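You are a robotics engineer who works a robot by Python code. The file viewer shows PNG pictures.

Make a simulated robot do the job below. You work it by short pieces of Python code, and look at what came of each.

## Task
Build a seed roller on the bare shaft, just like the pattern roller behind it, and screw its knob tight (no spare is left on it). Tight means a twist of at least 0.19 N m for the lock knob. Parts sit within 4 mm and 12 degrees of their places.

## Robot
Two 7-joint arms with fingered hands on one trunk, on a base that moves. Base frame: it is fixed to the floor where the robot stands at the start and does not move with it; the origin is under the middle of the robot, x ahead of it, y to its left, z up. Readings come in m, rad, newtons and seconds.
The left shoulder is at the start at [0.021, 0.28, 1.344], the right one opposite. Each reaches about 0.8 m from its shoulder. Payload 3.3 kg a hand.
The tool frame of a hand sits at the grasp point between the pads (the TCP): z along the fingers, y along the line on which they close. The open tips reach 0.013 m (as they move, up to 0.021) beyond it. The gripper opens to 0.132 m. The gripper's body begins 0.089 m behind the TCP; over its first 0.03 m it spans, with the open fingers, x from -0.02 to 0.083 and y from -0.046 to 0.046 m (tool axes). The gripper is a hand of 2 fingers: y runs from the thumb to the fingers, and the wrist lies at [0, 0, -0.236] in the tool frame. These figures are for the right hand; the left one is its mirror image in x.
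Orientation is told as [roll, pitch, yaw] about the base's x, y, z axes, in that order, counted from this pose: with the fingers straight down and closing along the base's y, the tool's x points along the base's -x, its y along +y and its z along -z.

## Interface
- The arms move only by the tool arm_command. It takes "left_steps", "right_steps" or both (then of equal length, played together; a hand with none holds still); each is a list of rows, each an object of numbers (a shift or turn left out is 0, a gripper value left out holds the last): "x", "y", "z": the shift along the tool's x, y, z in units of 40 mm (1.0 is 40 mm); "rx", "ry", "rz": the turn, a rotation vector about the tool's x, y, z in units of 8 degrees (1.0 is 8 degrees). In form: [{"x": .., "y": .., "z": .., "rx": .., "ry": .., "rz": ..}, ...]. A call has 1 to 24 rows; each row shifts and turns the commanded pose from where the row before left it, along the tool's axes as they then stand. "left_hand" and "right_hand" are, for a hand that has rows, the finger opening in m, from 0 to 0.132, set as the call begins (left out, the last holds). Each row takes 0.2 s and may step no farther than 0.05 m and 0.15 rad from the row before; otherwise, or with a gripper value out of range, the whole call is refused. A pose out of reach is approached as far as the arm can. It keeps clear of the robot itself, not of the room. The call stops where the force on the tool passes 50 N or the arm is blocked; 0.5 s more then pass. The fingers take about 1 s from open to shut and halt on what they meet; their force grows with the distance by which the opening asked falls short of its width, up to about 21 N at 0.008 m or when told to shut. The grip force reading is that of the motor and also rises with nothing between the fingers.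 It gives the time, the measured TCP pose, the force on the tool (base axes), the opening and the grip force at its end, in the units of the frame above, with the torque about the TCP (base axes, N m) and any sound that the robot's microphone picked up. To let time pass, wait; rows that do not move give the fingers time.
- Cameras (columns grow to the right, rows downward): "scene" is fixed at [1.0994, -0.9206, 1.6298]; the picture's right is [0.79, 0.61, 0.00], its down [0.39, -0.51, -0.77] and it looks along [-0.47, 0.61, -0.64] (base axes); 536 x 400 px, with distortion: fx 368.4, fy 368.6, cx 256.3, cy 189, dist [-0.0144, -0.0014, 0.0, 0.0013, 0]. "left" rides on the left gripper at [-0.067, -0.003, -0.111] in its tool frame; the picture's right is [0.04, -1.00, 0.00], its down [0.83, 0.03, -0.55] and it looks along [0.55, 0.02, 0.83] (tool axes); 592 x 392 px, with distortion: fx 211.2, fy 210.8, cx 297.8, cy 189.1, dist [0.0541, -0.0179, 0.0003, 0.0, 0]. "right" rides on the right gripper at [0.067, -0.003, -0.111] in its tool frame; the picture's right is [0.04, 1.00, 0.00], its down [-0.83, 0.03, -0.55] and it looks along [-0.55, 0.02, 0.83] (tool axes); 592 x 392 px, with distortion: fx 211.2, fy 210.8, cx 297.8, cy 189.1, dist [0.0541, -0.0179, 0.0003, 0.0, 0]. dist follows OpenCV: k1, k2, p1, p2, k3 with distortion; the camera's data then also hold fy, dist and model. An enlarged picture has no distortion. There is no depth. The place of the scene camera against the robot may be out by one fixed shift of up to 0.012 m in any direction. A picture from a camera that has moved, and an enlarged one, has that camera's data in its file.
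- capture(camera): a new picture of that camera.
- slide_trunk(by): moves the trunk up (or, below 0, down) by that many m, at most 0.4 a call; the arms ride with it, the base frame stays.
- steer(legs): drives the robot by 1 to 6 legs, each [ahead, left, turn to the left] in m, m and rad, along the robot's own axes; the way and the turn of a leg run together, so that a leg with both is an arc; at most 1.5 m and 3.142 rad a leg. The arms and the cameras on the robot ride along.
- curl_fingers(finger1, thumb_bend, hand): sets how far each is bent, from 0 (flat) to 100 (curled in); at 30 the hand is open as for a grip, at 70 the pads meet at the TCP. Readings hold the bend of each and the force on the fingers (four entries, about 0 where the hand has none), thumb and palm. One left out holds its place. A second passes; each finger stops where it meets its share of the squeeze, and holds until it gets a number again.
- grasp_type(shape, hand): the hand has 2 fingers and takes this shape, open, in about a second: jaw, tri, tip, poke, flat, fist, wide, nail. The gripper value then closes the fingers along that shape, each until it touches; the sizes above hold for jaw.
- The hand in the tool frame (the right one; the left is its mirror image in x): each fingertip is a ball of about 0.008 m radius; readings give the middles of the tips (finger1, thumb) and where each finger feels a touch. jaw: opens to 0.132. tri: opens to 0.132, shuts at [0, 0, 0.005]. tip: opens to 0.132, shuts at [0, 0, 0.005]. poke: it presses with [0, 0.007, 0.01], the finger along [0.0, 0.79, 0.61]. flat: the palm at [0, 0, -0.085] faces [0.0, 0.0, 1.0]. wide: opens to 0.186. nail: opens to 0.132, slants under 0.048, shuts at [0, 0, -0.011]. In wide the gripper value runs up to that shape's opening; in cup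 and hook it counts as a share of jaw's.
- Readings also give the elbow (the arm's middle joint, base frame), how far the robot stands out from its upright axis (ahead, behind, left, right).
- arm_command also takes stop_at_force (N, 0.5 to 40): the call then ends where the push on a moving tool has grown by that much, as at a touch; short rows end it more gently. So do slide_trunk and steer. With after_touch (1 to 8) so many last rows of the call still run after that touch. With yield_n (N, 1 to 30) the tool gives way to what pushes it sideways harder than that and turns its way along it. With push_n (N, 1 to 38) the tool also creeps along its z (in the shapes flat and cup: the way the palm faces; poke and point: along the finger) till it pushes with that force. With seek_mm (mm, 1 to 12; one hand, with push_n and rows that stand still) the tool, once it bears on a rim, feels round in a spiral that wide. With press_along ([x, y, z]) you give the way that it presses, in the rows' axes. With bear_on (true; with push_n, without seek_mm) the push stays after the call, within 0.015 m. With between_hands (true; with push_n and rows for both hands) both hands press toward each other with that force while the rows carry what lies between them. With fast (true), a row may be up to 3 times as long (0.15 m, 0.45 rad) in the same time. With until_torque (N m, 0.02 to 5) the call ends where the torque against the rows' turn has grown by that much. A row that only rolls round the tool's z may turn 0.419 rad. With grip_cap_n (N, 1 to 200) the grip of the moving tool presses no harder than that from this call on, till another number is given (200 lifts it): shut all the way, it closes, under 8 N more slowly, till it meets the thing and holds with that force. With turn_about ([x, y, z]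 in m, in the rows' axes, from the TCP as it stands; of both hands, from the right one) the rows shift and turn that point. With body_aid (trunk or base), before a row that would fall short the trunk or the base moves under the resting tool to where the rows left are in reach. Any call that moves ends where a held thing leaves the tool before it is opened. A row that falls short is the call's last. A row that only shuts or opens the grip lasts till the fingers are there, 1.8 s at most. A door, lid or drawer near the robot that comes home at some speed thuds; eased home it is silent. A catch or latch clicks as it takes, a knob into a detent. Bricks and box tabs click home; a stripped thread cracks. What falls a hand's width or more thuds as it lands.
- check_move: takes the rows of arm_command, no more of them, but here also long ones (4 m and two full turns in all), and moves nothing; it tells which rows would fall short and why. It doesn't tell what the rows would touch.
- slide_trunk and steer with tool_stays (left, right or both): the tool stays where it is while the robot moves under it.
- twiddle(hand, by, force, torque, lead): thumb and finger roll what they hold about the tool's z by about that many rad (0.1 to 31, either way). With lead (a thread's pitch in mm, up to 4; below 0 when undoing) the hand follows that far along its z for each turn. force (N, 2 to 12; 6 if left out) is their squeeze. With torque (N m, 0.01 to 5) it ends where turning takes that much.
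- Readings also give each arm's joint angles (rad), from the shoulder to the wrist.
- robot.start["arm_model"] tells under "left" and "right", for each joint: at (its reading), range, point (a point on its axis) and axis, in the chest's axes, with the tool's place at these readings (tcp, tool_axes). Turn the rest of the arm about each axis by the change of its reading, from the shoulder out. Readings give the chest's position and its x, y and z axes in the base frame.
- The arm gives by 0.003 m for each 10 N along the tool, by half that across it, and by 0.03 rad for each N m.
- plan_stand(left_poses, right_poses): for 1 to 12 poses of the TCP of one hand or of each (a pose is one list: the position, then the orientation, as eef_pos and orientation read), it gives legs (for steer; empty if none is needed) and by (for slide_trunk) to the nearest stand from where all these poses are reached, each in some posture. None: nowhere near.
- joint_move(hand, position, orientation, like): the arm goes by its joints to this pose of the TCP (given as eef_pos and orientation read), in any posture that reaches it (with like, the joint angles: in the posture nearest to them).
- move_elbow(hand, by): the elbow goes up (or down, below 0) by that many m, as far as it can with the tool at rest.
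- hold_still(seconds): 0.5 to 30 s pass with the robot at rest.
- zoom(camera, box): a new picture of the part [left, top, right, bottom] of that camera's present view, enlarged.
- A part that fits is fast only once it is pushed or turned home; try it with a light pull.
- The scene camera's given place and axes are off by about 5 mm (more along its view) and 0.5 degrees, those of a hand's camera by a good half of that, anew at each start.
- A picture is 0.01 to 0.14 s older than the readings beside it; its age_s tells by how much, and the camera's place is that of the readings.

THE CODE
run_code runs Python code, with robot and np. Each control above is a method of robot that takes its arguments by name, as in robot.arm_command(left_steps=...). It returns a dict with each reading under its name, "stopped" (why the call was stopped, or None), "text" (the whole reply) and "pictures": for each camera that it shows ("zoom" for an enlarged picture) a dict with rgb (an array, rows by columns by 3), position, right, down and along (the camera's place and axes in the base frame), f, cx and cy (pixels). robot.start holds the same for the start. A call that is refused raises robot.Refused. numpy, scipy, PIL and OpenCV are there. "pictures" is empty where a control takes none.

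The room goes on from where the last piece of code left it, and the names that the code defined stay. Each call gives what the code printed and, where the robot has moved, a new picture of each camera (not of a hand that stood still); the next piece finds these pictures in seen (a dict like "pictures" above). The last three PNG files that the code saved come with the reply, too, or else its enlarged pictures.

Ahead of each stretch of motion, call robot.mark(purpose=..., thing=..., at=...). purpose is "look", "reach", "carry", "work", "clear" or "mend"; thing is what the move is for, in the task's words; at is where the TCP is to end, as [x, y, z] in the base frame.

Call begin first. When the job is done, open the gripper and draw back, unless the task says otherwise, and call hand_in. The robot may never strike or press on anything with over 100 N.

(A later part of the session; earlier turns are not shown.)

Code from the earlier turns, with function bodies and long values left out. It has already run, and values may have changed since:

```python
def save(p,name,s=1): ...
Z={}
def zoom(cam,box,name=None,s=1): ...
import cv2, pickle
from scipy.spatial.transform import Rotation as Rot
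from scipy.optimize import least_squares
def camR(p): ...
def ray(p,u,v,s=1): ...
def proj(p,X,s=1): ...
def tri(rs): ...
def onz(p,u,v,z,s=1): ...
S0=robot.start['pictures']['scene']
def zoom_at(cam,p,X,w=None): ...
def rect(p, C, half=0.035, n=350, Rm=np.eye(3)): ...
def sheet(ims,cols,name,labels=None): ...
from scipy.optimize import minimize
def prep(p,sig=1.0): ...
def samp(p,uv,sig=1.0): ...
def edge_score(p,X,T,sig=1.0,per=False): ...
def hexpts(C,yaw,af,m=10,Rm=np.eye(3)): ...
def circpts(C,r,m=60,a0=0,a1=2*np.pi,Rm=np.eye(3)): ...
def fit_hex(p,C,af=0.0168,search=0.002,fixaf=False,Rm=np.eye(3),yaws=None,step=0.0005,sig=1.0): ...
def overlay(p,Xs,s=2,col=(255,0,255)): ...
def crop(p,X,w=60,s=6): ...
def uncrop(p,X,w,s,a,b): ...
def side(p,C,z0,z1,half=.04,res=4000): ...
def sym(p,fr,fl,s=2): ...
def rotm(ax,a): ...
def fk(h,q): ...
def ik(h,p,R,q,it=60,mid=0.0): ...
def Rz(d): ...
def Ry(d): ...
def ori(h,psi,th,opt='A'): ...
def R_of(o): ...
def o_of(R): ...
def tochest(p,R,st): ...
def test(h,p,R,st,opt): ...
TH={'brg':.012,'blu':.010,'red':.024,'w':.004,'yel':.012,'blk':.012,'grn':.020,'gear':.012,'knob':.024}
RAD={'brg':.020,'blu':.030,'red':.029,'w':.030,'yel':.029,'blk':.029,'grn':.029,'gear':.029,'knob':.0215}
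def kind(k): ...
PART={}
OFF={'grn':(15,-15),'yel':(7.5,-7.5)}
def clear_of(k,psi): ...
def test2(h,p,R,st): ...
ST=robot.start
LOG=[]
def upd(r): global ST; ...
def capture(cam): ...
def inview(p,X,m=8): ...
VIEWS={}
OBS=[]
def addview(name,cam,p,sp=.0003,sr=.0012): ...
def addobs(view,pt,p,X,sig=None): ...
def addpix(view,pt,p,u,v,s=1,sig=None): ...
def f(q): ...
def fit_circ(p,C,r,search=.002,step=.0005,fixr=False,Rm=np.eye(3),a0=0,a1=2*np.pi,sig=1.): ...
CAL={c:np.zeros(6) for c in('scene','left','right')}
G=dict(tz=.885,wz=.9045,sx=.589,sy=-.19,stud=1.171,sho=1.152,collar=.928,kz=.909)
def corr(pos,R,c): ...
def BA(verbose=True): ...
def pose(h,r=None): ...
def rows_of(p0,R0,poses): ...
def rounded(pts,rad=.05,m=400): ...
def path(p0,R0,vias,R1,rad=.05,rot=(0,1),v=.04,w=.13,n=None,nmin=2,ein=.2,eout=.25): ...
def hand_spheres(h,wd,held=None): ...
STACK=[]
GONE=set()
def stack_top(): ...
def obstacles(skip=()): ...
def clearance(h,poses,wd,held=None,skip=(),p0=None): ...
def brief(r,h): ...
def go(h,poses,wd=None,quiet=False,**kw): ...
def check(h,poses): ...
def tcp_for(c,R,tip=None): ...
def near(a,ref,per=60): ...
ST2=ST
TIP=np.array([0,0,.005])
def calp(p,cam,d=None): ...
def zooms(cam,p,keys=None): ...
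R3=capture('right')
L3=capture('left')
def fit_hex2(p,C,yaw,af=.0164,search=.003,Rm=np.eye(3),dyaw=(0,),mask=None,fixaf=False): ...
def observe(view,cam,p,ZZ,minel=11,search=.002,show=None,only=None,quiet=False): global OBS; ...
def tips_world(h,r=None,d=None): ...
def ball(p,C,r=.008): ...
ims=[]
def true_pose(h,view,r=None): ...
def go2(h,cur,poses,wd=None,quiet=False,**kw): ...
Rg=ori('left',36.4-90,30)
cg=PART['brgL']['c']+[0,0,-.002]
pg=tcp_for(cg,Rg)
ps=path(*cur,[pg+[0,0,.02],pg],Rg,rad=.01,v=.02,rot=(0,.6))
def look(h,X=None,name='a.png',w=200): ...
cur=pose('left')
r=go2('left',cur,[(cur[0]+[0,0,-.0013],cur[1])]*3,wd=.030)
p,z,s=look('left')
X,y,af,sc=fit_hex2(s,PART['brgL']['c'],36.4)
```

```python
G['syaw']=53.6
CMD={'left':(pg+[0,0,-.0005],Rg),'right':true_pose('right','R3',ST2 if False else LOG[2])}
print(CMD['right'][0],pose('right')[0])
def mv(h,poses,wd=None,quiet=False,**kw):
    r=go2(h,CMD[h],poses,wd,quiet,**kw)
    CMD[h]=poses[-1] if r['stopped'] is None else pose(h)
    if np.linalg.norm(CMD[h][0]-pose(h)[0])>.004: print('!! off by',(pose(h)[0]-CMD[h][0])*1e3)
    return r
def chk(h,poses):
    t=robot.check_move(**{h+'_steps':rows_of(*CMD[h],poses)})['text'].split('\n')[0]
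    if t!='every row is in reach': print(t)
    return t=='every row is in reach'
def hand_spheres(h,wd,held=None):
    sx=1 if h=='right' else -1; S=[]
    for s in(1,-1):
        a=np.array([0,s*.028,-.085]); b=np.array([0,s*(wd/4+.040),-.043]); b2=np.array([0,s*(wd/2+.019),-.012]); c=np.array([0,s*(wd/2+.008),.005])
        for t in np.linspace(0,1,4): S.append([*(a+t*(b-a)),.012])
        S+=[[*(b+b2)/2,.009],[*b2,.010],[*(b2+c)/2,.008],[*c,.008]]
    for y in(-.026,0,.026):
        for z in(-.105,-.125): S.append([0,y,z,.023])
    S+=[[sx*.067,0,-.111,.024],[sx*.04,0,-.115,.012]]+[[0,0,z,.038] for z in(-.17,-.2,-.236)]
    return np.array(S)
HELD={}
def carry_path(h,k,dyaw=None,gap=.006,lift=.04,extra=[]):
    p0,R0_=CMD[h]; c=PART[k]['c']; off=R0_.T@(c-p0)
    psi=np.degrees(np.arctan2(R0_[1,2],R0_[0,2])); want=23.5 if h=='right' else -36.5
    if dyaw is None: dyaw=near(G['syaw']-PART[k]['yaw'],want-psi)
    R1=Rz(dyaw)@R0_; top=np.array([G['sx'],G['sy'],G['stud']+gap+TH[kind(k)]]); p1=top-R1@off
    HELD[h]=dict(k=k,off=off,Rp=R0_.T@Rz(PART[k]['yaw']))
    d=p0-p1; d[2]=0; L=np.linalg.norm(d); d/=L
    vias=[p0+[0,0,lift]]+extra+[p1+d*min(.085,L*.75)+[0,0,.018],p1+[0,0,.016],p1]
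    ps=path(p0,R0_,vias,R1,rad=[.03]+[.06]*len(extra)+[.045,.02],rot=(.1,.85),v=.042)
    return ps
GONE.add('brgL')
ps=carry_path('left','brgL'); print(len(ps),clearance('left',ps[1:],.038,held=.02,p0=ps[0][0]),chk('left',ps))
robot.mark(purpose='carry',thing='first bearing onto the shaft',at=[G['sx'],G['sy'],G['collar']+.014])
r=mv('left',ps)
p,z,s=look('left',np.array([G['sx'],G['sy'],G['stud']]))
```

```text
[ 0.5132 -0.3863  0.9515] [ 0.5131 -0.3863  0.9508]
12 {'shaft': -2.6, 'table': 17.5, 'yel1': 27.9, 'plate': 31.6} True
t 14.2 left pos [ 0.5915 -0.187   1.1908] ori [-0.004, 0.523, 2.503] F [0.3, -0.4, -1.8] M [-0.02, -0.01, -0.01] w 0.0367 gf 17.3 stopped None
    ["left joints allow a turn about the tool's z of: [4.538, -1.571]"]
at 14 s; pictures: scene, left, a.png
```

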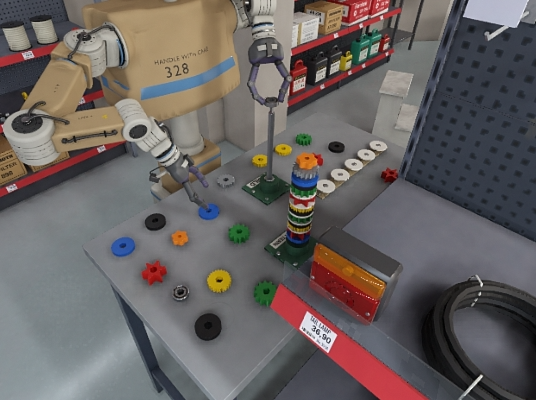

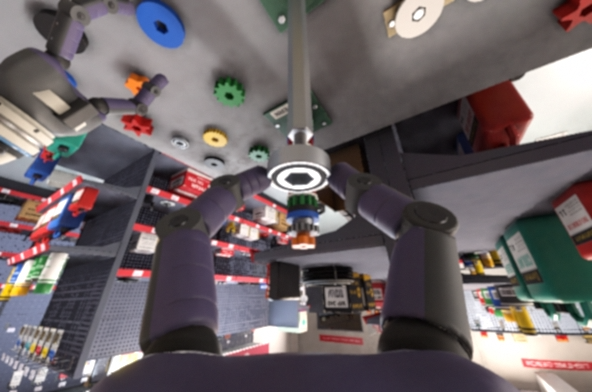

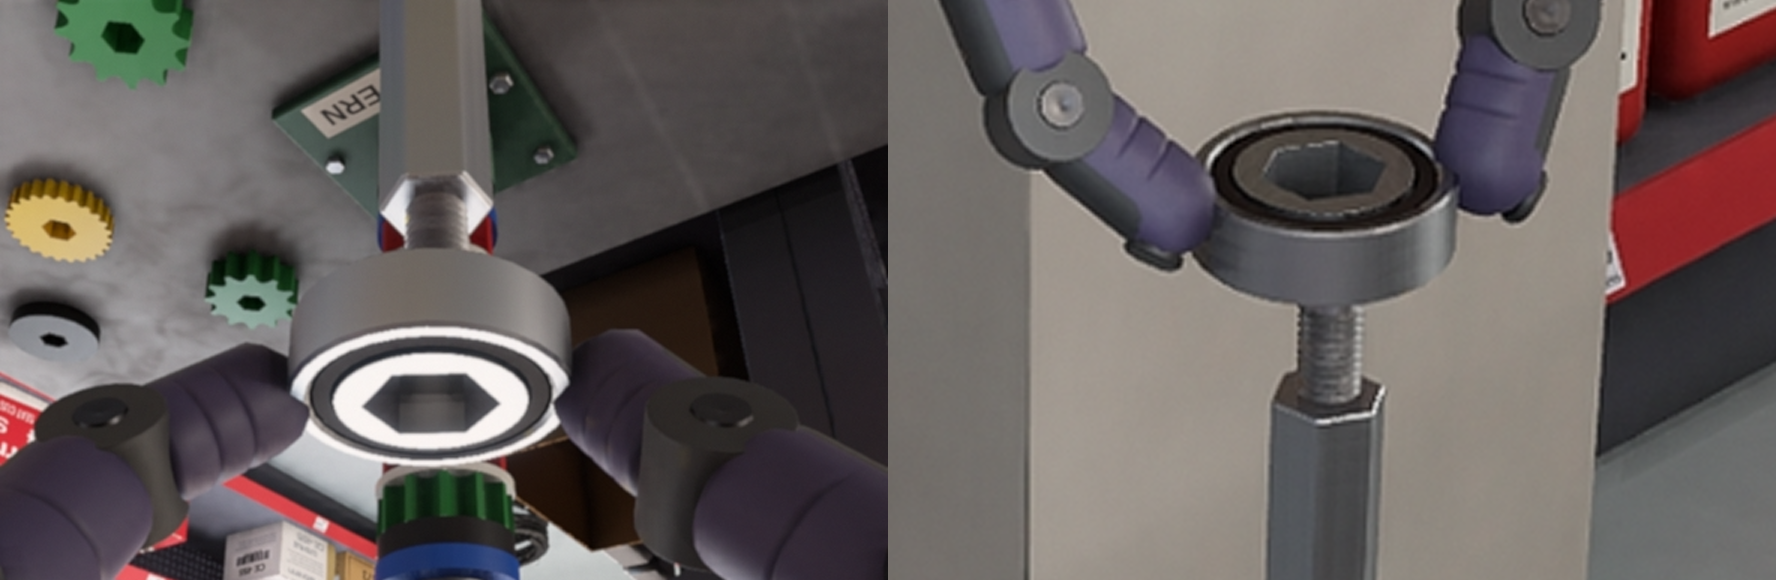

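```python
def shoulder_pts(C,yaw,af,cam,dz=(.003,.014)):
    X,T=hexpts(C,np.radians(yaw),af,m=12); d=cam-C; d[2]=0; d/=np.linalg.norm(d); e=np.array([-d[1],d[0],0])
    keep=((X-C)@d>0)|(np.abs((X-C)@e)>.0062)
    a=np.radians(yaw+60*np.arange(6)); V=np.c_[np.cos(a),np.sin(a),0*a]*(af+.0004)/3**.5
    i0,i1=np.argmin(V@e),np.argmax(V@e); zz=np.linspace(*dz,10)
    Xv=np.concatenate([C+V[i]-np.outer(zz,[0,0,1]) for i in(i0,i1)])
    return np.vstack([X[keep],Xv]),np.vstack([T[keep],np.tile([0,0,1.],(20,1))])
def fit_shoulder(p,C,yaw,af=.0152,search=.002):
    C=np.array(C,float); d=p['position']-C; dist=np.linalg.norm(d); d/=dist; ppm=p['f']/dist*1e-3
    e=np.cross([0,0,1.],d); e/=np.linalg.norm(e); f_=np.cross(d,e)
    s0=float(np.round(max(1.2,ppm*.3),1)); s1=float(np.round(max(1.,ppm*.15),1)); g=np.arange(-search*1e3,search*1e3+1e-6,s0/ppm)
    X0,T0=shoulder_pts(C,yaw,af,np.array(p['position']))
    def sc(q,sg): return -edge_score(p,C+(X0-C)*np.array([1+q[2]*.03]*2+[1])+(q[0]*e+q[1]*f_)*1e-3,T0,sig=sg)
    best=None
    for _,a,b in sorted([(sc([a,b,0],s0),a,b) for a in g for b in g])[:3]:
        q=np.array([a,b,0.])
        for sg in(s0,s1):
            o=minimize(sc,q,args=(sg,),method='Nelder-Mead',options=dict(initial_simplex=np.vstack([q,q+np.eye(3)*.2]),xatol=4e-3,fatol=1e-6)); q=o.x
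        if best is None or o.fun<best.fun: best=o
    q=best.x; Cn=C+(q[0]*e+q[1]*f_)*1e-3
    return Cn,af*(1+q[2]*.03),-best.fun,Cn+(X0-C)*np.array([1+q[2]*.03]*2+[1])
SHO=np.array([G['sx'],G['sy'],G['sho']])
def cropov(p,X,Xs,half=.03,n=600):
    ppm=p['f']/np.linalg.norm(p['position']-X); s=n/2/(half*ppm); u,v=proj(p,X)[0]
    M=np.array([[s,0,n/2-s*u],[0,s,n/2-s*v]]); im=cv2.warpAffine(np.asarray(p['rgb']).astype(np.uint8),M,(n,n),flags=cv2.INTER_CUBIC)
    for Y in Xs:
        for a,b in proj(p,Y): cv2.circle(im,(int((n/2+s*(a-u))*16),int((n/2+s*(b-v))*16)),18,(255,0,255),-1,cv2.LINE_AA,4)
    return im
h='left'; ph=capture(h); c0=CMD[h][0]+CMD[h][1]@HELD[h]['off']; mid=(c0+SHO)/2
zh=calp(zoom_at(h,calp(ph,h),mid,w=130),h); zs=calp(zoom_at('scene',calp(S0,'scene'),SHO+[0,0,.018]),'scene')
a=fit_shoulder(zh,SHO,G['syaw'],search=.003); b=fit_shoulder(zs,SHO,G['syaw']); b0=fit_shoulder(calp(Z['topS'],'scene'),SHO,G['syaw'])
for x in(a,b,b0): print((x[0]-SHO)*1e3,x[1:3])
ha=fit_hex2(zh,c0,G['syaw'],af=.0166); hb=fit_hex2(zs,c0,G['syaw'],af=.0166)
for x in(ha,hb): print((x[0]-c0)*1e3,x[1:])
sheet([cropov(zh,mid,[a[3],hexpts(ha[0],np.radians(ha[1]),ha[2]*1e-3)[0]],n=800),cropov(zs,mid,[b[3],hexpts(hb[0],np.radians(hb[1]),hb[2]*1e-3)[0]],n=800)],2,'a.png')
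```

```text
[ 0.0794 -1.266   0.9335] (np.float64(0.015315689307180063), np.float64(0.3742702305316925))
[-0.3697 -0.0294  0.3478] (np.float64(0.015015939784872706), np.float64(0.44159290194511414))
[-0.2662  0.0942  0.4253] (np.float64(0.015050422178456688), np.float64(0.43084463477134705))
[ 0.3223 -3.4029  0.    ] (np.float64(53.11235553785008), np.float64(17.17894275863725), np.float64(0.5899868011474609))
[-2.6995  0.8352  0.    ] (np.float64(52.47790556145962), np.float64(16.078514060726114), np.float64(0.3129672706127167))
at 14 s; pictures: a.png
```

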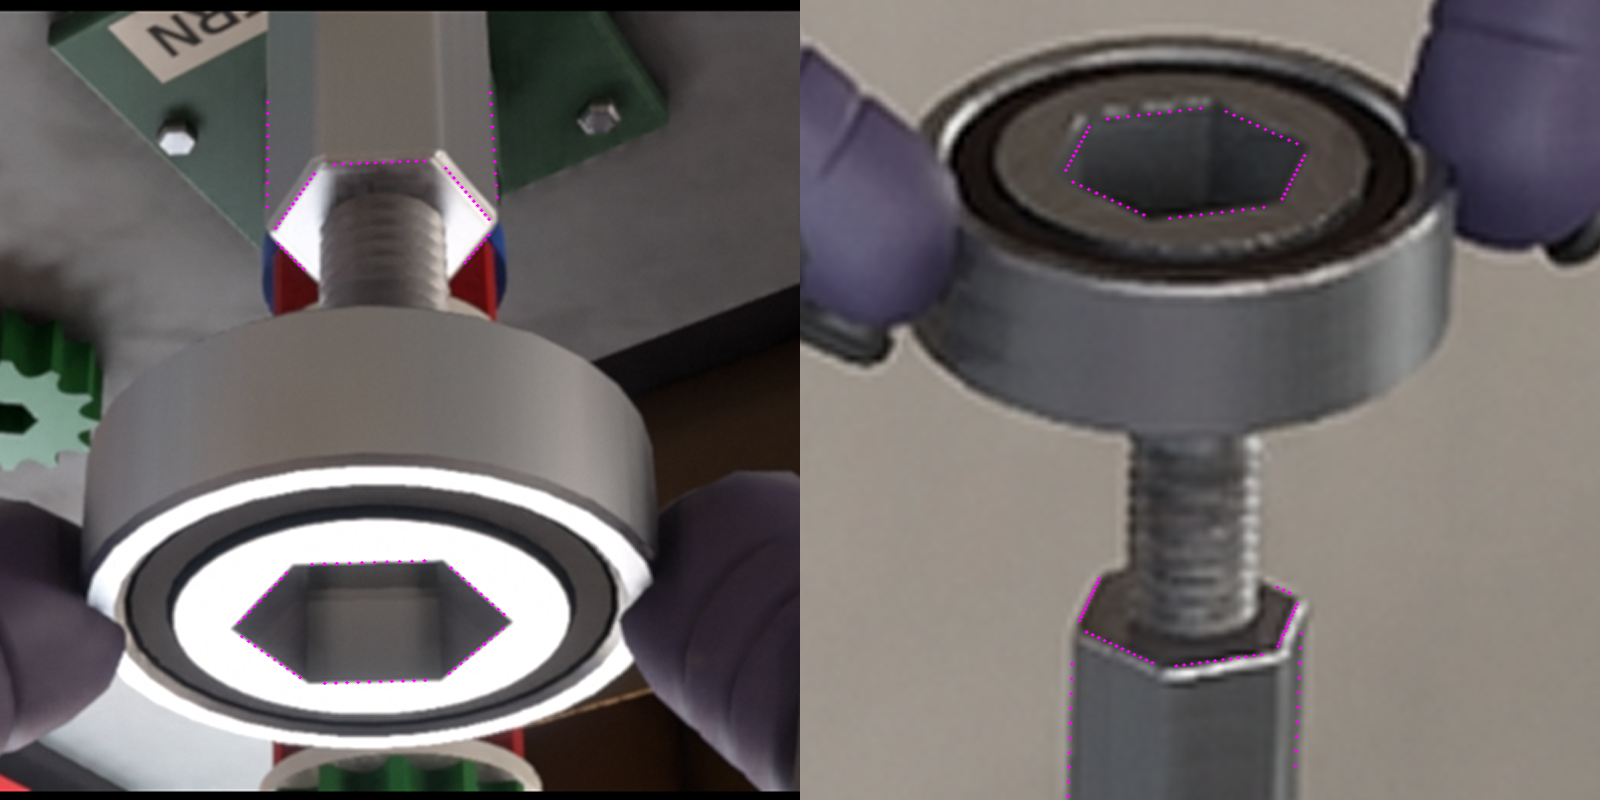

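```python
SC_OFF=((b[0]-SHO)+(b0[0]-SHO))/2
def shifted(p,d):
    q=dict(p); q['position']=np.array(p['position'])+d; return q
def unit(v): return v/np.linalg.norm(v)
zh2=shifted(zh,-(a[0]-SHO)); zs2=shifted(zs,-SC_OFF)
r1=(zh2['position'],unit(ha[0]-zh['position'])); r2=(zs2['position'],unit(hb[0]-zs['position']))
X,e=tri([r1,r2]); print((X-c0)*1e3,(X-SHO)*1e3,np.array(e)*1e3)
print(fit_hex2(zh2,X,G['syaw'],af=.0166,search=.0005),fit_hex2(zs2,X,G['syaw'],af=.0163,search=.0005))
# table parts seen from here
ZL4=zooms('left',ph); observe('L4','left',ph,ZL4,minel=15,search=.002)
addobs('L4','sho',zh,a[0],.001)
OBS[:]=[o for o in OBS if not(o[0]=='S' and o[1]=='sho')]; addobs('S','sho',zs,SHO+SC_OFF)
BA()
```

```text
[-1.5133 -0.6293  0.4081] [-1.5133 -0.6293 35.8283] [0.119 0.119]
(array([ 0.5916, -0.1887,  1.1874]), np.float64(53.11118062974144), np.float64(16.833425466852493), np.float64(0.5899869203567505)) (array([ 0.5918, -0.1885,  1.1874]), np.float64(52.488036183065496), np.float64(16.047846677041832), np.float64(0.31296756863594055))
L4 blu2 el 36 [2.8 1.7] yaw 23.5 (31.5) af 16.73 sc 0.06 REJ
L4 blkR el 42 [-3.2 -4.7] yaw 27.3 (17.4) af 16.25 sc 0.11 REJ
L4 redR el 34 [-0.5 -4.1] yaw 25.2 (25.1) af 16.33 sc 0.49 
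L4 brgR el 34 [-0.4 -2.8] yaw 60.5 (59.7) af 16.28 sc 0.59 
L4 yelR el 37 [-0.1 -2.6] yaw 31.8 (29.4) af 16.20 sc 0.54 
L4 blkF el 31 [-0.1 -2.9] yaw 21.6 (21.1) af 15.58 sc 0.65 
L4 blu1 el 54 [-0.7 -1.5] yaw 14.2 (13.9) af 16.74 sc 0.43 
L4 grnR el 48 [-0.2 -1.8] yaw 43.8 (43.2) af 16.50 sc 0.51 
L4 grnF el 35 [ 0.5 -2.6] yaw 42.4 (42.7) af 15.79 sc 0.62 
rms 0.5098709726397226
  out ('S', 'redR') [-0.0493  3.4796]
Traceback (most recent call last):
  File "code26", line 14, in <module>
    BA()
    ~~^^
  File "code15", line 72, in BA
    sd=np.sqrt(np.diag(np.linalg.inv(o.jac.T@o.jac)))
                       ~~~~~~~~~~~~~^^^^^^^^^^^^^^^
numpy.linalg.LinAlgError: Singular matrix
at 14 s; pictures: 217_zoom.png, 218_zoom.png, 219_zoom.png
```

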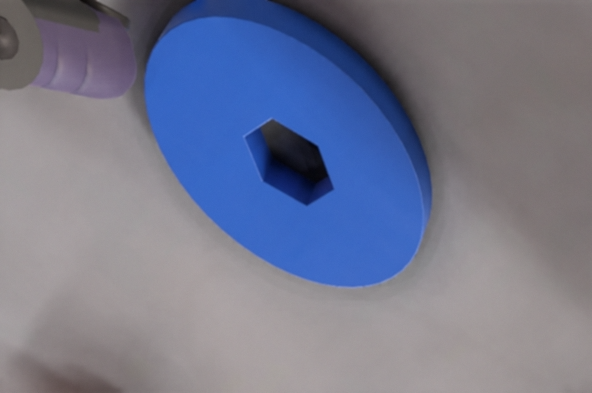

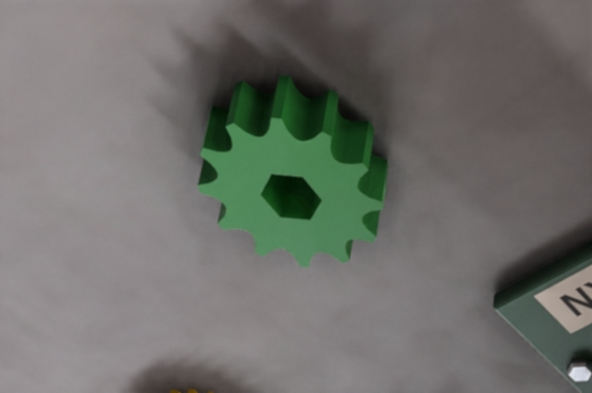

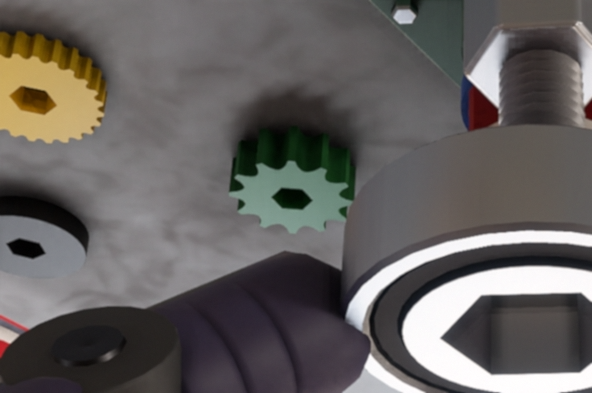

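```python
_inv=np.linalg.inv
def turned(pose_,about,dyaw,shift):
    p,R=pose_; D=Rz(dyaw); return (about+D@(p-about)+shift,D@R)
def enter(h,X,dxy,dyaw,depth,force=5,n=9):
    b=turned(CMD[h],X,dyaw,np.array([dxy[0],dxy[1],0]))
    ps=[(b[0]-[0,0,depth*(i+1)/n],b[1]) for i in range(n)]
    return mv(h,ps,stop_at_force=force),b
r,base=enter('left',X,(SHO-X)[:2],.6,.036)
p,z,s=look('left',SHO)
```

```text
t 16.5 left pos [ 0.5915 -0.188   1.1529] ori [-0.005, 0.521, 2.515] F [-0.2, -0.5, -0.1] M [0.03, 0.02, -0.01] w 0.0367 gf 18.0 stopped None
    ["left joints allow a turn about the tool's z of: [4.538, -1.571]"]
at 17 s; pictures: scene, left, a.png
```

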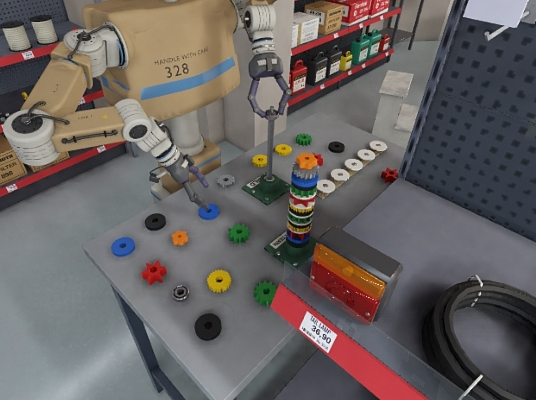

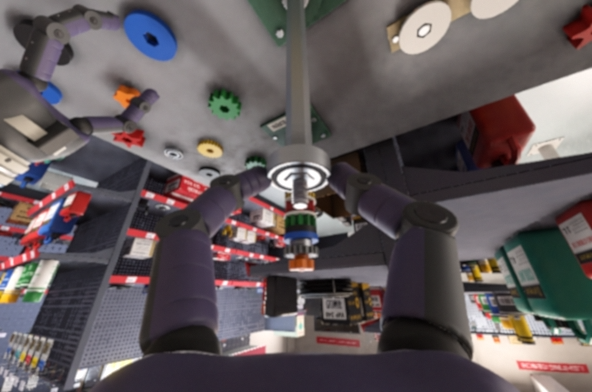

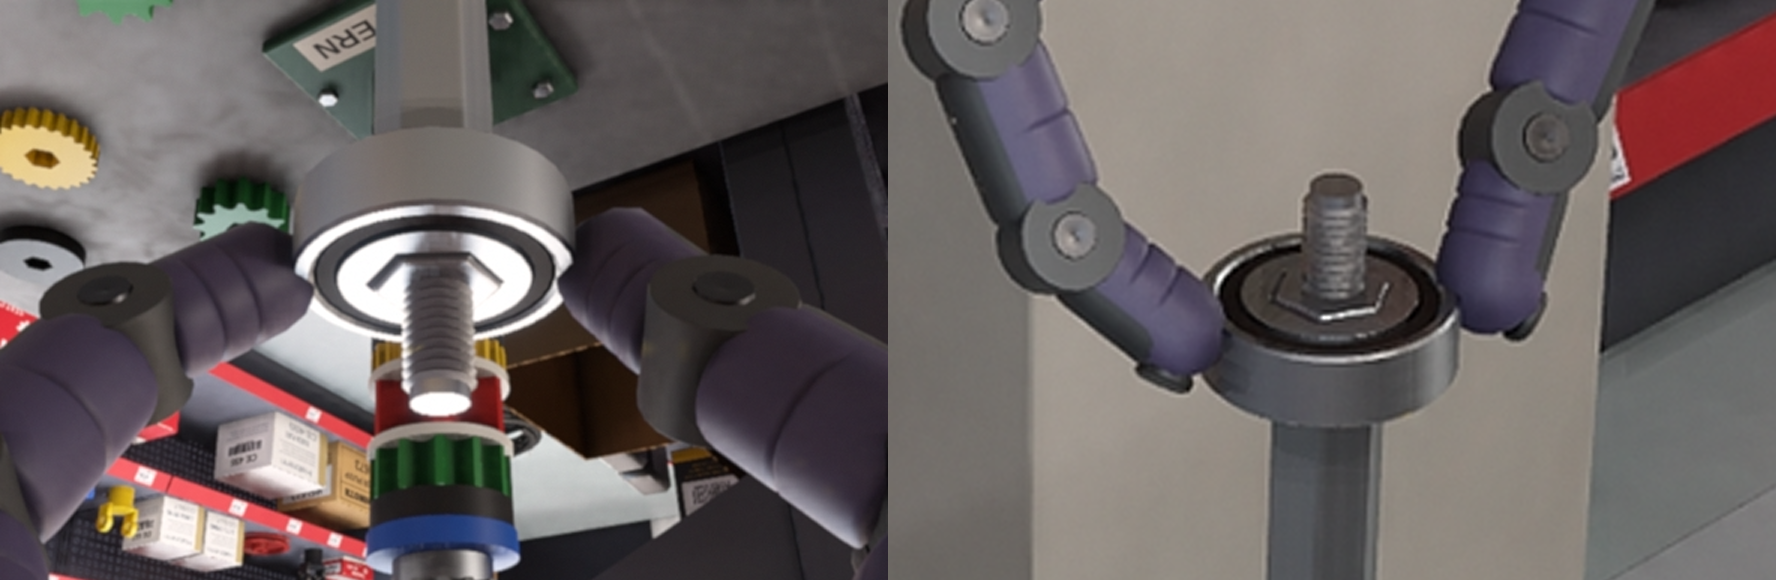

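```python
def slide(h,dz,v=.024):
    p0,R0_=CMD[h]; ps=path(p0,R0_,[p0-[0,0,dz]],R0_,v=v,ein=.15,eout=.3)
    return ps
ztop=X[2]-.036; dz=ztop-(G['collar']+.012)-.0015; print(dz,G)
ps=slide('left',dz); cl=clearance('left',ps,.037,p0=CMD['left'][0]); print(len(ps),cl)
if chk('left',ps) and min(cl.values())>0:
    r=mv('left',ps+[ps[-1]]*0)
    p,z,s=look('left')
    print(r['left_finger forces'],r['left_joint angles'])
```

```text
0.21323391582324452 {'tz': 0.8806351965594689, 'wz': 0.9007515196693191, 'sx': 0.593202835853601, 'sy': -0.18817912941264736, 'stud': 1.1691334109919054, 'sho': 1.1521145781488173, 'collar': 0.9246336098645361, 'kz': 0.9024656270273305, 'syaw': 53.59535971844785}
11 {'boss': 6.6, 'shaft': 7.9, 'plate': 35.2, 'table': 46.6}
t 19.1 left pos [ 0.5909 -0.1869  0.9403] ori [-0.004, 0.523, 2.517] F [-0.1, 0.5, 5.0] M [-0.02, 0.01, 0.0] w 0.0368 gf 17.6 stopped None
    ["left joints allow a turn about the tool's z of: [2.443, -1.92]"]
[15.4, 0.0, 0.0, 0.0, 16.0, 0.0] [1.691, 0.026, -2.079, 1.892, -0.909, -0.553, 1.271]
at 19 s; pictures: scene, left, a.png
```

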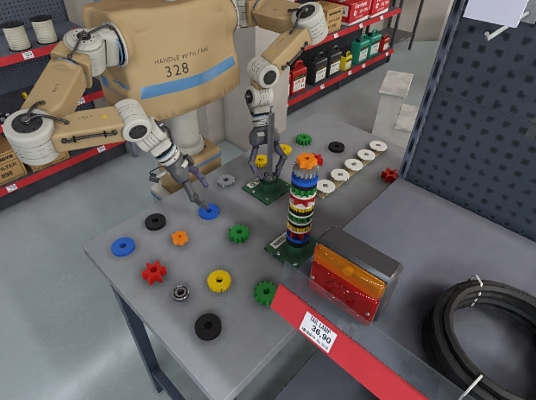

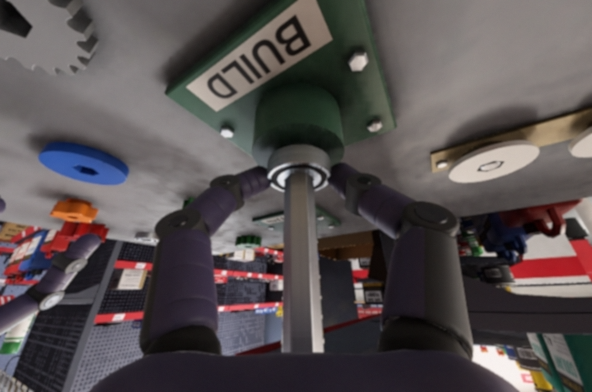

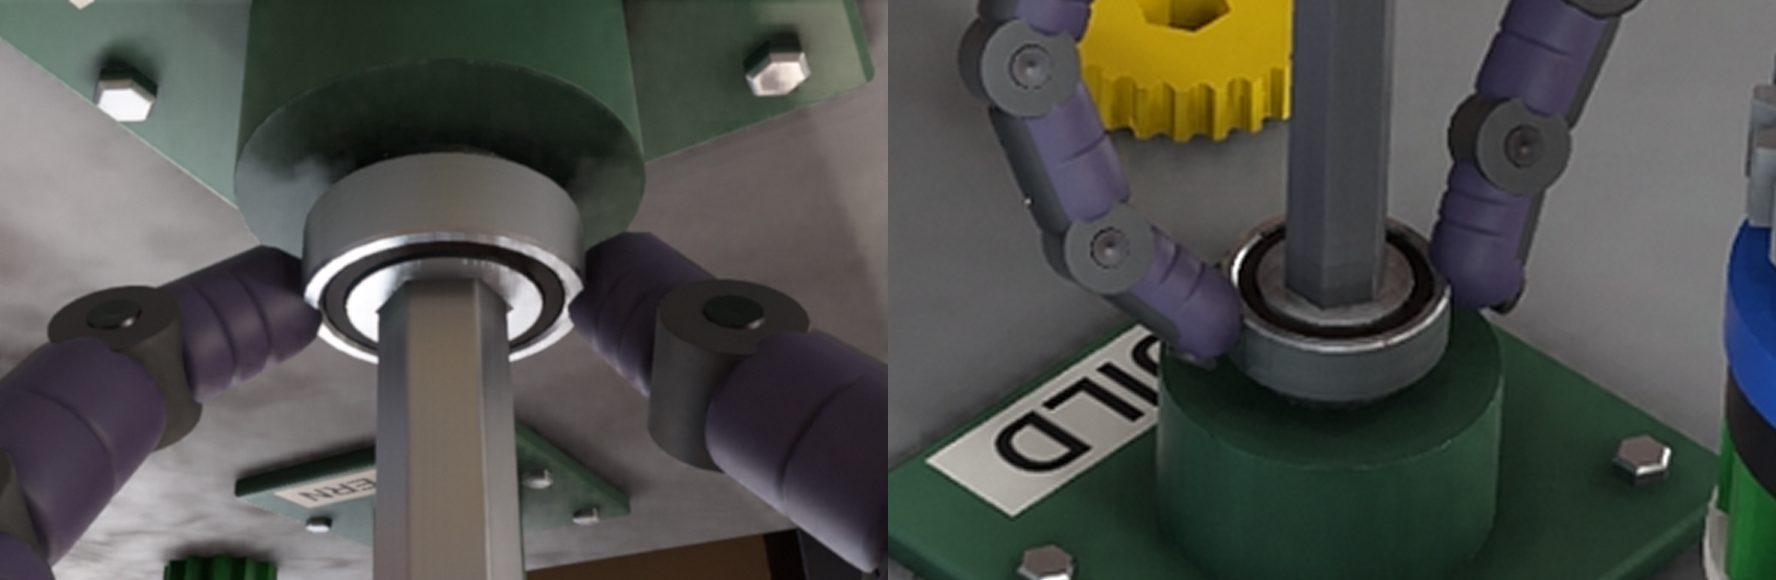

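```python
SYAW=G.pop('syaw'); G['syaw']=SYAW
COLLAR=0.9265
def stack_top(): return COLLAR+sum(TH[kind(k)] for k in STACK)
SHO=np.array([G['sx'],G['sy'],G['sho']]); SC_OFF=None
STACK.append('brgL')
# refined hex angles (mean over all views)
for k,y in dict(gear=21.5,yel1=21.7,yel2=44.8,grnL=60.1,blkL=39.4,w1=44.9,w2=35.7,w3=50.1,w4=40.0,w5=53.3,redL=45.7,blu2=31.5,blkR=17.6,redR=25.3,brgR=59.9,yelR=30.6,blkF=20.9,blu1=14.3,grnR=43.6).items(): PART[k]['yaw']=y
PSI=dict(blu1=44,redL=-44,w1=-45,yelR=8,blkR=47,w2=-55,grnR=28,w3=-40,blkF=-9,yel1=-61,w4=-50,redR=-5,w5=-36,grnL=-45,blkL=-51,blu2=2,brgR=30,gear=51)
def grip_psi(k):
    return min([near(PART[k]['yaw']-90+o,PSI[k]) for o in OFF.get(kind(k),(0,))],key=lambda a:abs(a-PSI[k]))
BELOW={'brg':.0026,'blu':.0010,'red':.006,'w':.002,'yel':.0026,'blk':.0026,'grn':.006,'gear':.0026}
OPEN={'brg':.056,'blu':.076,'red':.060,'w':.074,'yel':.074,'blk':.074,'grn':.070,'gear':.074}
TILT={}
def grasp_pose(h,k):
    R=ori(h,grip_psi(k),TILT.get(k,30)); return tcp_for(PART[k]['c']-[0,0,BELOW[kind(k)]],R),R
def clearance(h,poses,wd,held=None,skip=(),p0=None,hoff=None,th=.012):
    S=hand_spheres(h,wd); O=obstacles(skip); res={}
    oh='left' if h=='right' else 'right'; po,Ro=pose(oh); So=hand_spheres(oh,ST[oh+'_gripper_width']); Xo=So[:,:3]@Ro.T+po
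    el=np.array(ST[oh+'_elbow']); Xo=np.vstack([Xo]+[Xo[-1]+t*(el-Xo[-1]) for t in(.25,.5,.75,1)]); ro=np.r_[So[:,3],[.055]*4]
    seq=[]; pp=CMD[h][0] if p0 is None else p0
    for p,R in poses:
        for t in(.25,.5,.75,1): seq.append((pp+t*(p-pp),R))
        pp=p
    for p,R in seq:
        X=S[:,:3]@R.T+p; r=S[:,3]
        if held is not None:
            c=p+R@(TIP if hoff is None else hoff); a=np.linspace(0,2*np.pi,24,endpoint=False)
            for rr in (held,held*.66,held*.33):
                for dz in (0,-th): X=np.vstack([X,np.c_[rr*np.cos(a),rr*np.sin(a),0*a+dz]+c]); r=np.r_[r,[0]*24]
        for k,(x,y,rr,z) in O.items():
            dh=np.hypot(X[:,0]-x,X[:,1]-y)-rr; dz=X[:,2]-z
            d=np.where((dh<0)&(dz<0),np.maximum(dh,dz),np.hypot(np.maximum(dh,0),np.maximum(dz,0)))-r
            res[k]=min(res.get(k,9),d.min())
        res['table']=min(res.get('table',9),(X[:,2]-r).min()-G['tz'])
        res['otherhand']=min(res.get('otherhand',9),(np.linalg.norm(X[:,None]-Xo[None],axis=2)-r[:,None]-ro[None]).min())
    return {k:round(float(v)*1e3,1) for k,v in sorted(res.items(),key=lambda kv:kv[1])[:4]}
def obstacles(skip=()):
    O={'shaft':(G['sx'],G['sy'],.009,G['stud']),'boss':(G['sx'],G['sy'],.028,COLLAR-.004),'pattern':(.796,-.343,.031,1.18),'pplate':(.79,-.343,.075,.892),'plate':(G['sx']-.008,G['sy'],.066,.888)}
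    z=COLLAR
    for k in STACK:
        z+=TH[kind(k)]; O['on_'+k]=(G['sx'],G['sy'],RAD[kind(k)] if kind(k) not in('red','grn') else {'red':.018,'grn':.024}[kind(k)],z)
    for k,v in PART.items():
        if k not in GONE: O[k]=(v['c'][0],v['c'][1],RAD[kind(k)],v['c'][2])
    return {k:v for k,v in O.items() if k not in skip}
def heading(R): return unit(np.array([R[0,2],R[1,2],0]))
def release(h,k,wd=None):
    p0,R0_=CMD[h]; wd=wd or ST[h+'_gripper_width']+.018
    p1=p0-heading(R0_)*.062+[0,0,.035]
    ps=[(p0,R0_)]+path(p0,R0_,[p1],R0_,v=.026,ein=.4,eout=.05)
    cl=clearance(h,ps,wd); print('release',len(ps),cl)
    assert min(cl.values())>0
    robot.mark(purpose='clear',thing=NAME[kind(k)]+' on the shaft',at=[float(x) for x in p1])
    HELD.pop(h,None)
    return mv(h,ps,wd=wd)
NAME={'brg':'bearing','blu':'blue end disc','red':'red seed wheel','w':'white divider disc','yel':'yellow seed wheel','blk':'black spacer','grn':'green seed wheel','gear':'drive gear','knob':'lock knob'}
def hover_path(h,k,extra=[],hz=.04,rot=(.1,.9)):
    pg,Rg=grasp_pose(h,k); p0,R0_=CMD[h]; ph=pg+[0,0,hz]
    vias=list(extra)+([ph+[0,0,.02]] if p0[2]>ph[2]+.03 else [])+[ph]
    return path(p0,R0_,vias,Rg,rad=.06,rot=rot,v=.042)
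def hover(h,k,extra=[],hz=.04,rot=(.1,.9),need=8):
    ps=hover_path(h,k,extra,hz,rot); wd=OPEN[kind(k)]; cl=clearance(h,ps,max(wd,ST[h+'_gripper_width'])); print('hover',k,len(ps),cl)
    assert min(cl.values())>need and chk(h,ps)
    robot.mark(purpose='reach',thing=NAME[kind(k)],at=[float(x) for x in grasp_pose(h,k)[0]])
    return mv(h,ps,wd=wd)
print(CMD['left'][0])
release('left','brgL')
ps=hover_path('left','redL'); print(len(ps),clearance('left',ps,.06))
```

```text
[ 0.5927 -0.1859  0.9396]
release 5 {'on_brgL': 5.8, 'boss': 6.0, 'shaft': 16.8, 'plate': 39.2}
t 22.0 left pos [ 0.542  -0.1521  0.9743] ori [-0.004, 0.523, 2.515] F [0.6, 0.0, 0.5] M [0.04, 0.0, -0.03] w 0.0552 gf 0.0 stopped None
    ["left joints allow a turn about the tool's z of: [4.712, -1.396]"]
7 {'redL': 27.2, 'on_brgL': 47.6, 'shaft': 49.4, 'table': 50.0}
at 22 s; pictures: scene, left
```

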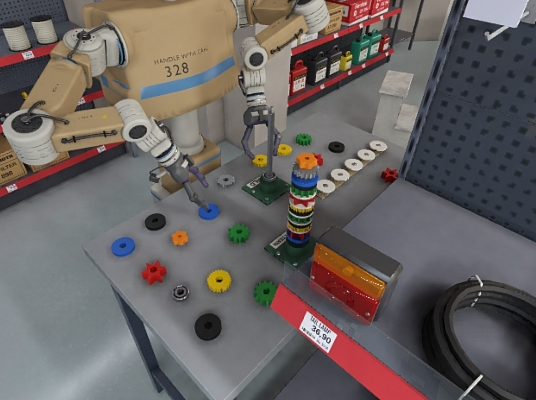

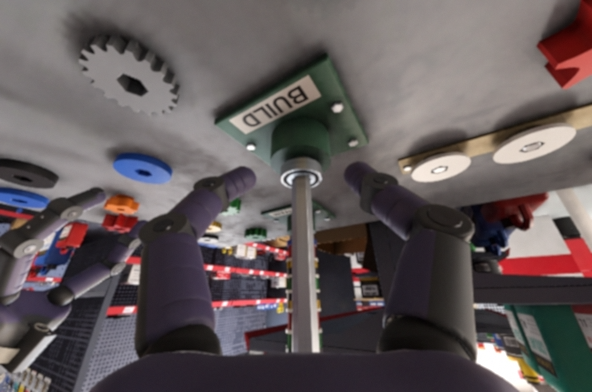

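```python
hover('left','redL')
NV=[10]
def solve_view(view):
    V=VIEWS[view]; ob=[o for o in OBS if o[0]==view]
    def P(k): return PART[k]['c'] if k in PART else np.array([G['sx'],G['sy'],G[k]])
    def res(d):
        pos,R=corr(V['pos'],V['R'],CAL[V['cam']]+d); out=[]
        for _,k,a,b,s in ob:
            c=(P(k)-pos)@R; s=np.hypot(s,.00025/c[2]); out+=[(c[0]/c[2]-a)/s,(c[1]/c[2]-b)/s]
        return np.r_[out,d[:3]/V['sp'],d[3:]/V['sr']]
    o=least_squares(res,np.zeros(6),x_scale=1e-3,loss='soft_l1',f_scale=2); V['d']=o.x
    return o.x,len(ob),np.abs(o.fun).max()
def locate(h,k=None,nmax=6,quiet=True):
    p=capture(h); pc=calp(p,h); NV[0]+=1; view=h[0].upper()+str(NV[0])
    cand=[]
    for j,v in PART.items():
        if j in GONE or j=='knob' or not inview(pc,v['c'],25): continue
        d=pc['position']-v['c']; el=np.degrees(np.arcsin(d[2]/np.linalg.norm(d)))
        if el>13: cand.append((np.linalg.norm(d)*(0 if j==k else 1),j))
    keys=[j for _,j in sorted(cand)[:nmax]]
    ZZ=zooms(h,p,keys); observe(view,h,p,ZZ,search=.0025,quiet=quiet)
    d,n,mx=solve_view(view); tp=true_pose(h,view)
    ok=k is None or any(o[0]==view and o[1]==k for o in OBS)
    print('locate',view,'n',n,[o[1] for o in OBS if o[0]==view],'max res %.1f'%mx,'true-CMD',np.round((tp[0]-CMD[h][0])*1e3,1),'read-CMD',np.round((pose(h)[0]-CMD[h][0])*1e3,1),'rot',np.round(Rot.from_matrix(tp[1]@CMD[h][1].T).as_rotvec()*1e3,1),'' if ok else 'TARGET NOT SEEN')
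    CMD[h]=(tp[0],CMD[h][1]); return view,tp
def descend(h,k,dz=0,**kw):
    pg,Rg=grasp_pose(h,k); pg=pg+[0,0,dz]
    ps=path(*CMD[h],[pg+[0,0,.018],pg],Rg,rad=.01,v=.02,rot=(0,.6))
    cl=clearance(h,ps,ST[h+'_gripper_width'],skip=(k,)); print('descend',k,len(ps),cl)
    assert min(v for j,v in cl.items() if j!='table')>2 and cl.get('table',9)>-1
    robot.mark(purpose='reach',thing=NAME[kind(k)],at=[float(x) for x in pg])
    return mv(h,ps,**kw)
locate('right','blu1',quiet=False)
r=descend('right','blu1')
print(r['right_finger forces'])
p,z,s=look('right')
```

```text
hover redL 7 {'redL': 27.2, 'on_brgL': 47.6, 'shaft': 49.4, 'table': 50.0}
t 24.2 left pos [0.6309 0.0248 0.9433] ori [0.0, 0.522, 2.369] F [0.3, 0.1, 0.0] M [0.0, -0.05, 0.04] w 0.0601 gf 0.1 stopped None
    ["left joints allow a turn about the tool's z of: [3.316, -2.793]"]
R11 blu1 el 46 [1.2 0.1] yaw 14.5 (14.3) af 17.00 sc 0.46 
R11 gear el 29 [0.6 1.6] yaw 22.3 (21.5) af 16.97 sc 0.50 
R11 grnR el 27 [ 3.1 -0.4] yaw 43.5 (43.6) af 16.31 sc 0.28 REJ
R11 yel1 el 18 [0.8 2.6] yaw 22.3 (21.7) af 16.63 sc 0.56 
R11 grnF el 16 [ 5.4 -1.6] yaw 42.4 (42.7) af 16.71 sc 0.50 
locate R11 n 4 ['blu1', 'gear', 'yel1', 'grnF'] max res 1.2 true-CMD [-0.4  1.3 -2.6] read-CMD [-0.3  0.6 -1.3] rot [-1.3  0.7 -1. ] 
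descend blu1 4 {'table': 1.0, 'blkR': 41.9, 'knob': 45.4, 'grnR': 61.0}
t 25.4 right pos [ 0.5172 -0.3871  0.8963] ori [-0.006, -0.519, 0.778] F [0.1, -1.0, 2.0] M [0.02, -0.01, -0.01] w 0.0759 gf 0.0 stopped None
    ["right joints allow a turn about the tool's z of: [2.967, -2.967]"]
[0.0, 0.0, 0.0, 0.0, 0.0, 0.0]
at 25 s; pictures: scene, right, left, a.png
```

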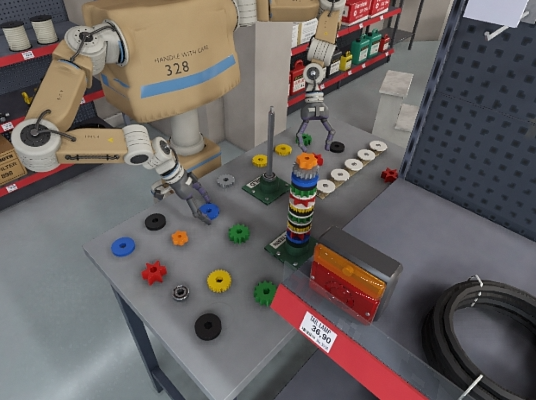

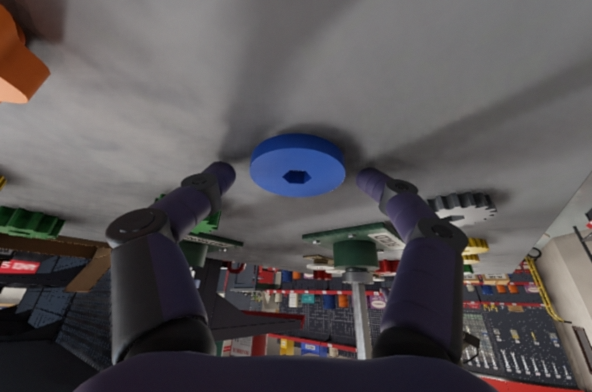

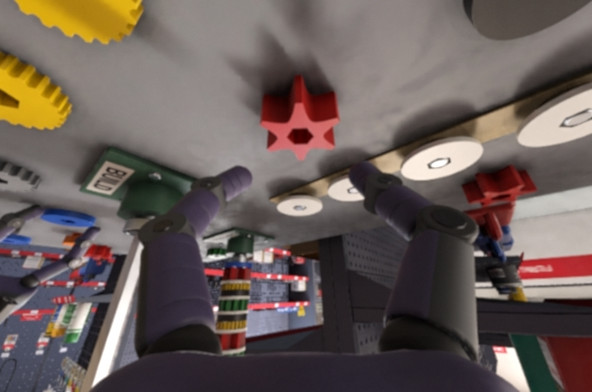

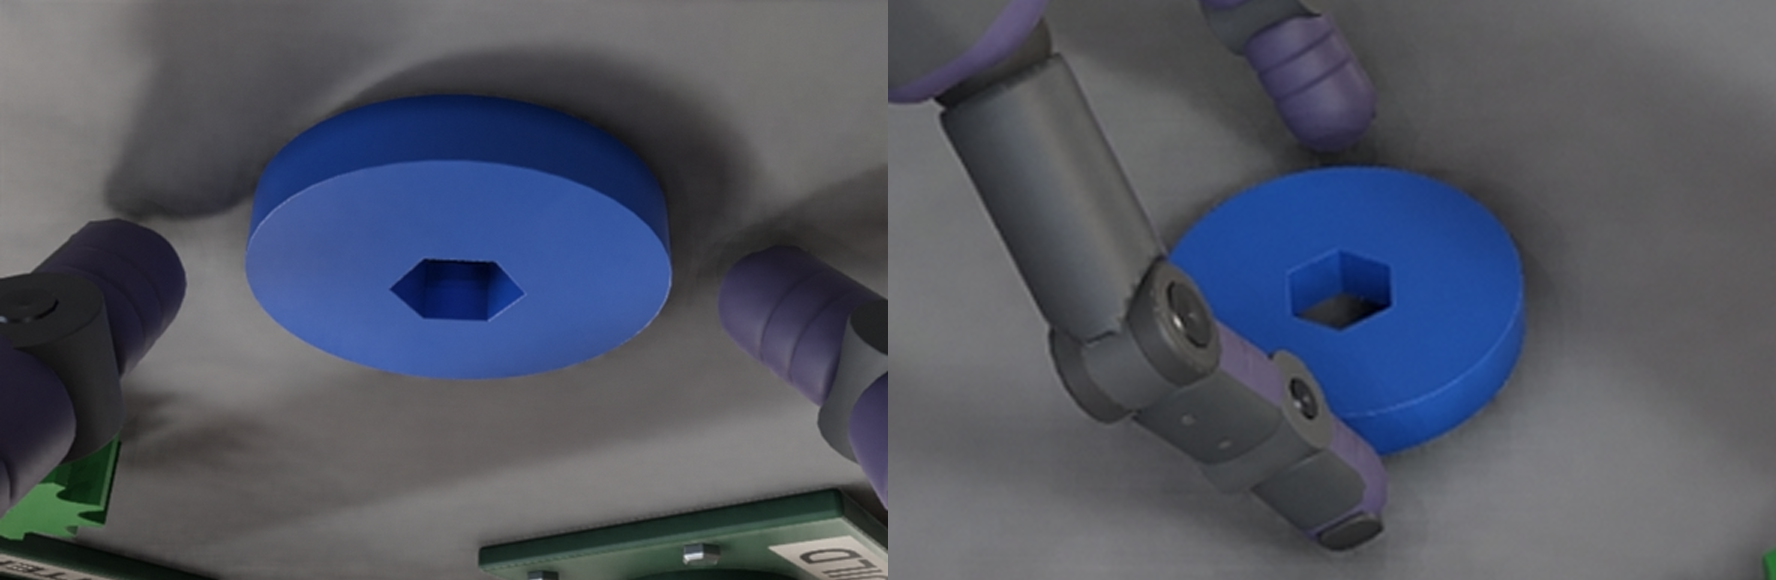

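```python
h='right'; p0,R0_=CMD[h]
r=mv(h,[(p0-[0,0,.0018],R0_)]*3)
print(r['right_finger forces'],r['right_fingertips'])
p,z,s=look('right')
```

```text
t 26.2 right pos [ 0.5169 -0.3862  0.8941] ori [-0.004, -0.52, 0.776] F [0.6, -0.6, 2.0] M [0.06, 0.04, 0.03] w 0.0756 gf 0.1 stopped None
    ["right joints allow a turn about the tool's z of: [2.967, -2.967]"]
[2.4, 0.0, 0.0, 0.0, 0.0, 0.1] [[0.0003, 0.0461, 0.0055], [-0.0007, -0.0459, 0.0054]]
at 26 s; pictures: scene, a.png
```

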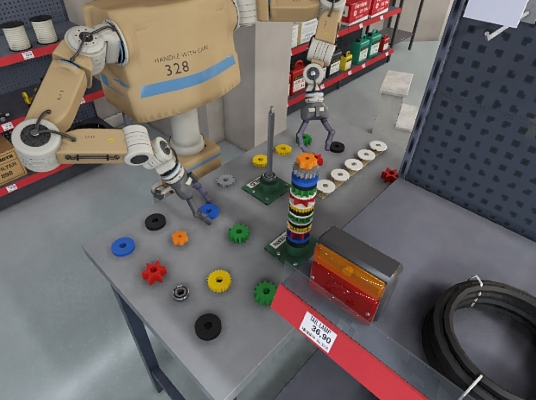

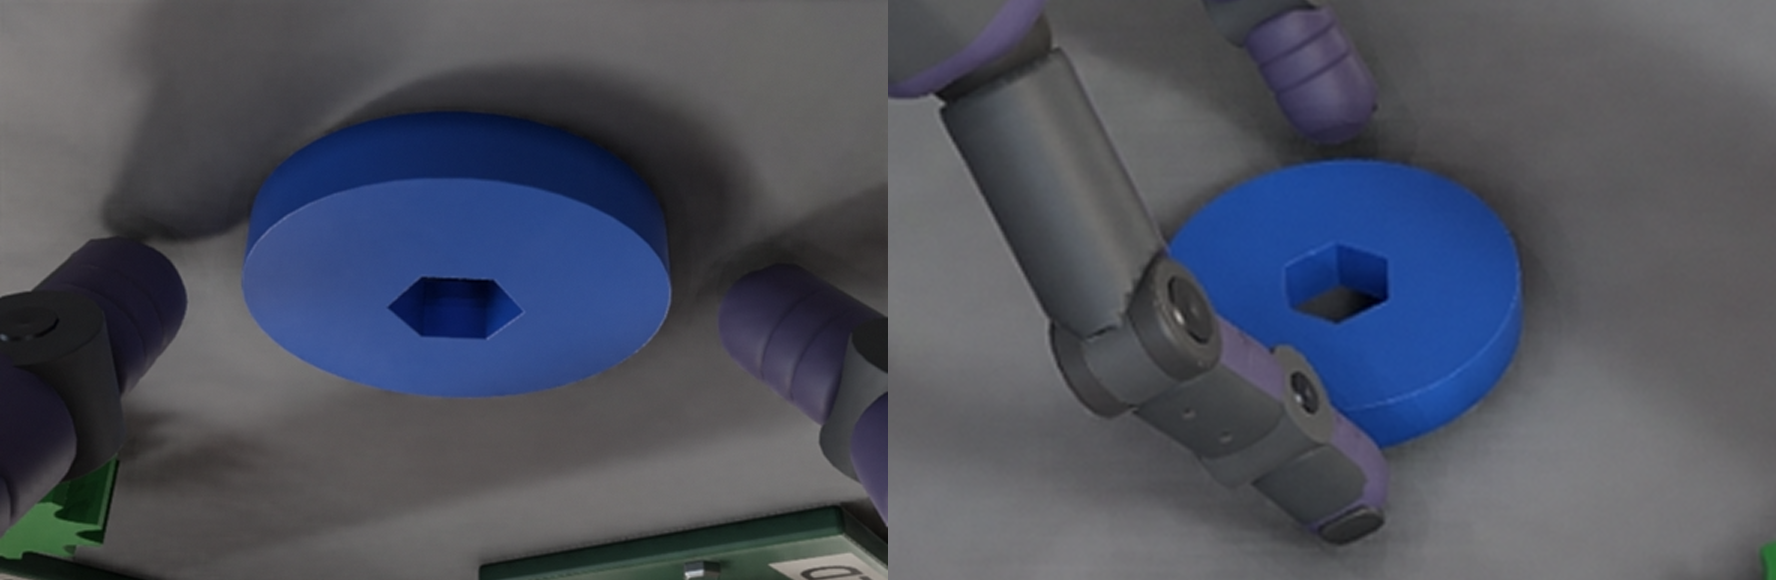

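```python
def close(h,k,wd=None,dz=0,n=3):
    p0,R0_=CMD[h]; wd=wd if wd is not None else {'red':.015,'grn':.035}.get(kind(k),2*RAD[kind(k)]-.014)
    r=mv(h,[(p0+[0,0,dz],R0_)]*n,wd=wd); print('   fingers',r[h+'_finger forces'],r[h+'_fingertips']); return r
r=close('right','blu1')
p,z,s=look('right')
```

```text
t 27.6 right pos [ 0.5168 -0.3862  0.894 ] ori [-0.007, -0.52, 0.778] F [-0.2, 0.4, 1.9] M [-0.01, -0.04, -0.02] w 0.0542 gf 21.1 stopped None
    ["right joints allow a turn about the tool's z of: [2.967, -2.967]"]
   fingers [19.2, 0.1, 0.1, 0.0, 18.7, 0.0] [[0.0008, 0.0363, 0.0047], [0.0006, -0.0327, 0.0039]]
at 28 s; pictures: scene, right, a.png
```

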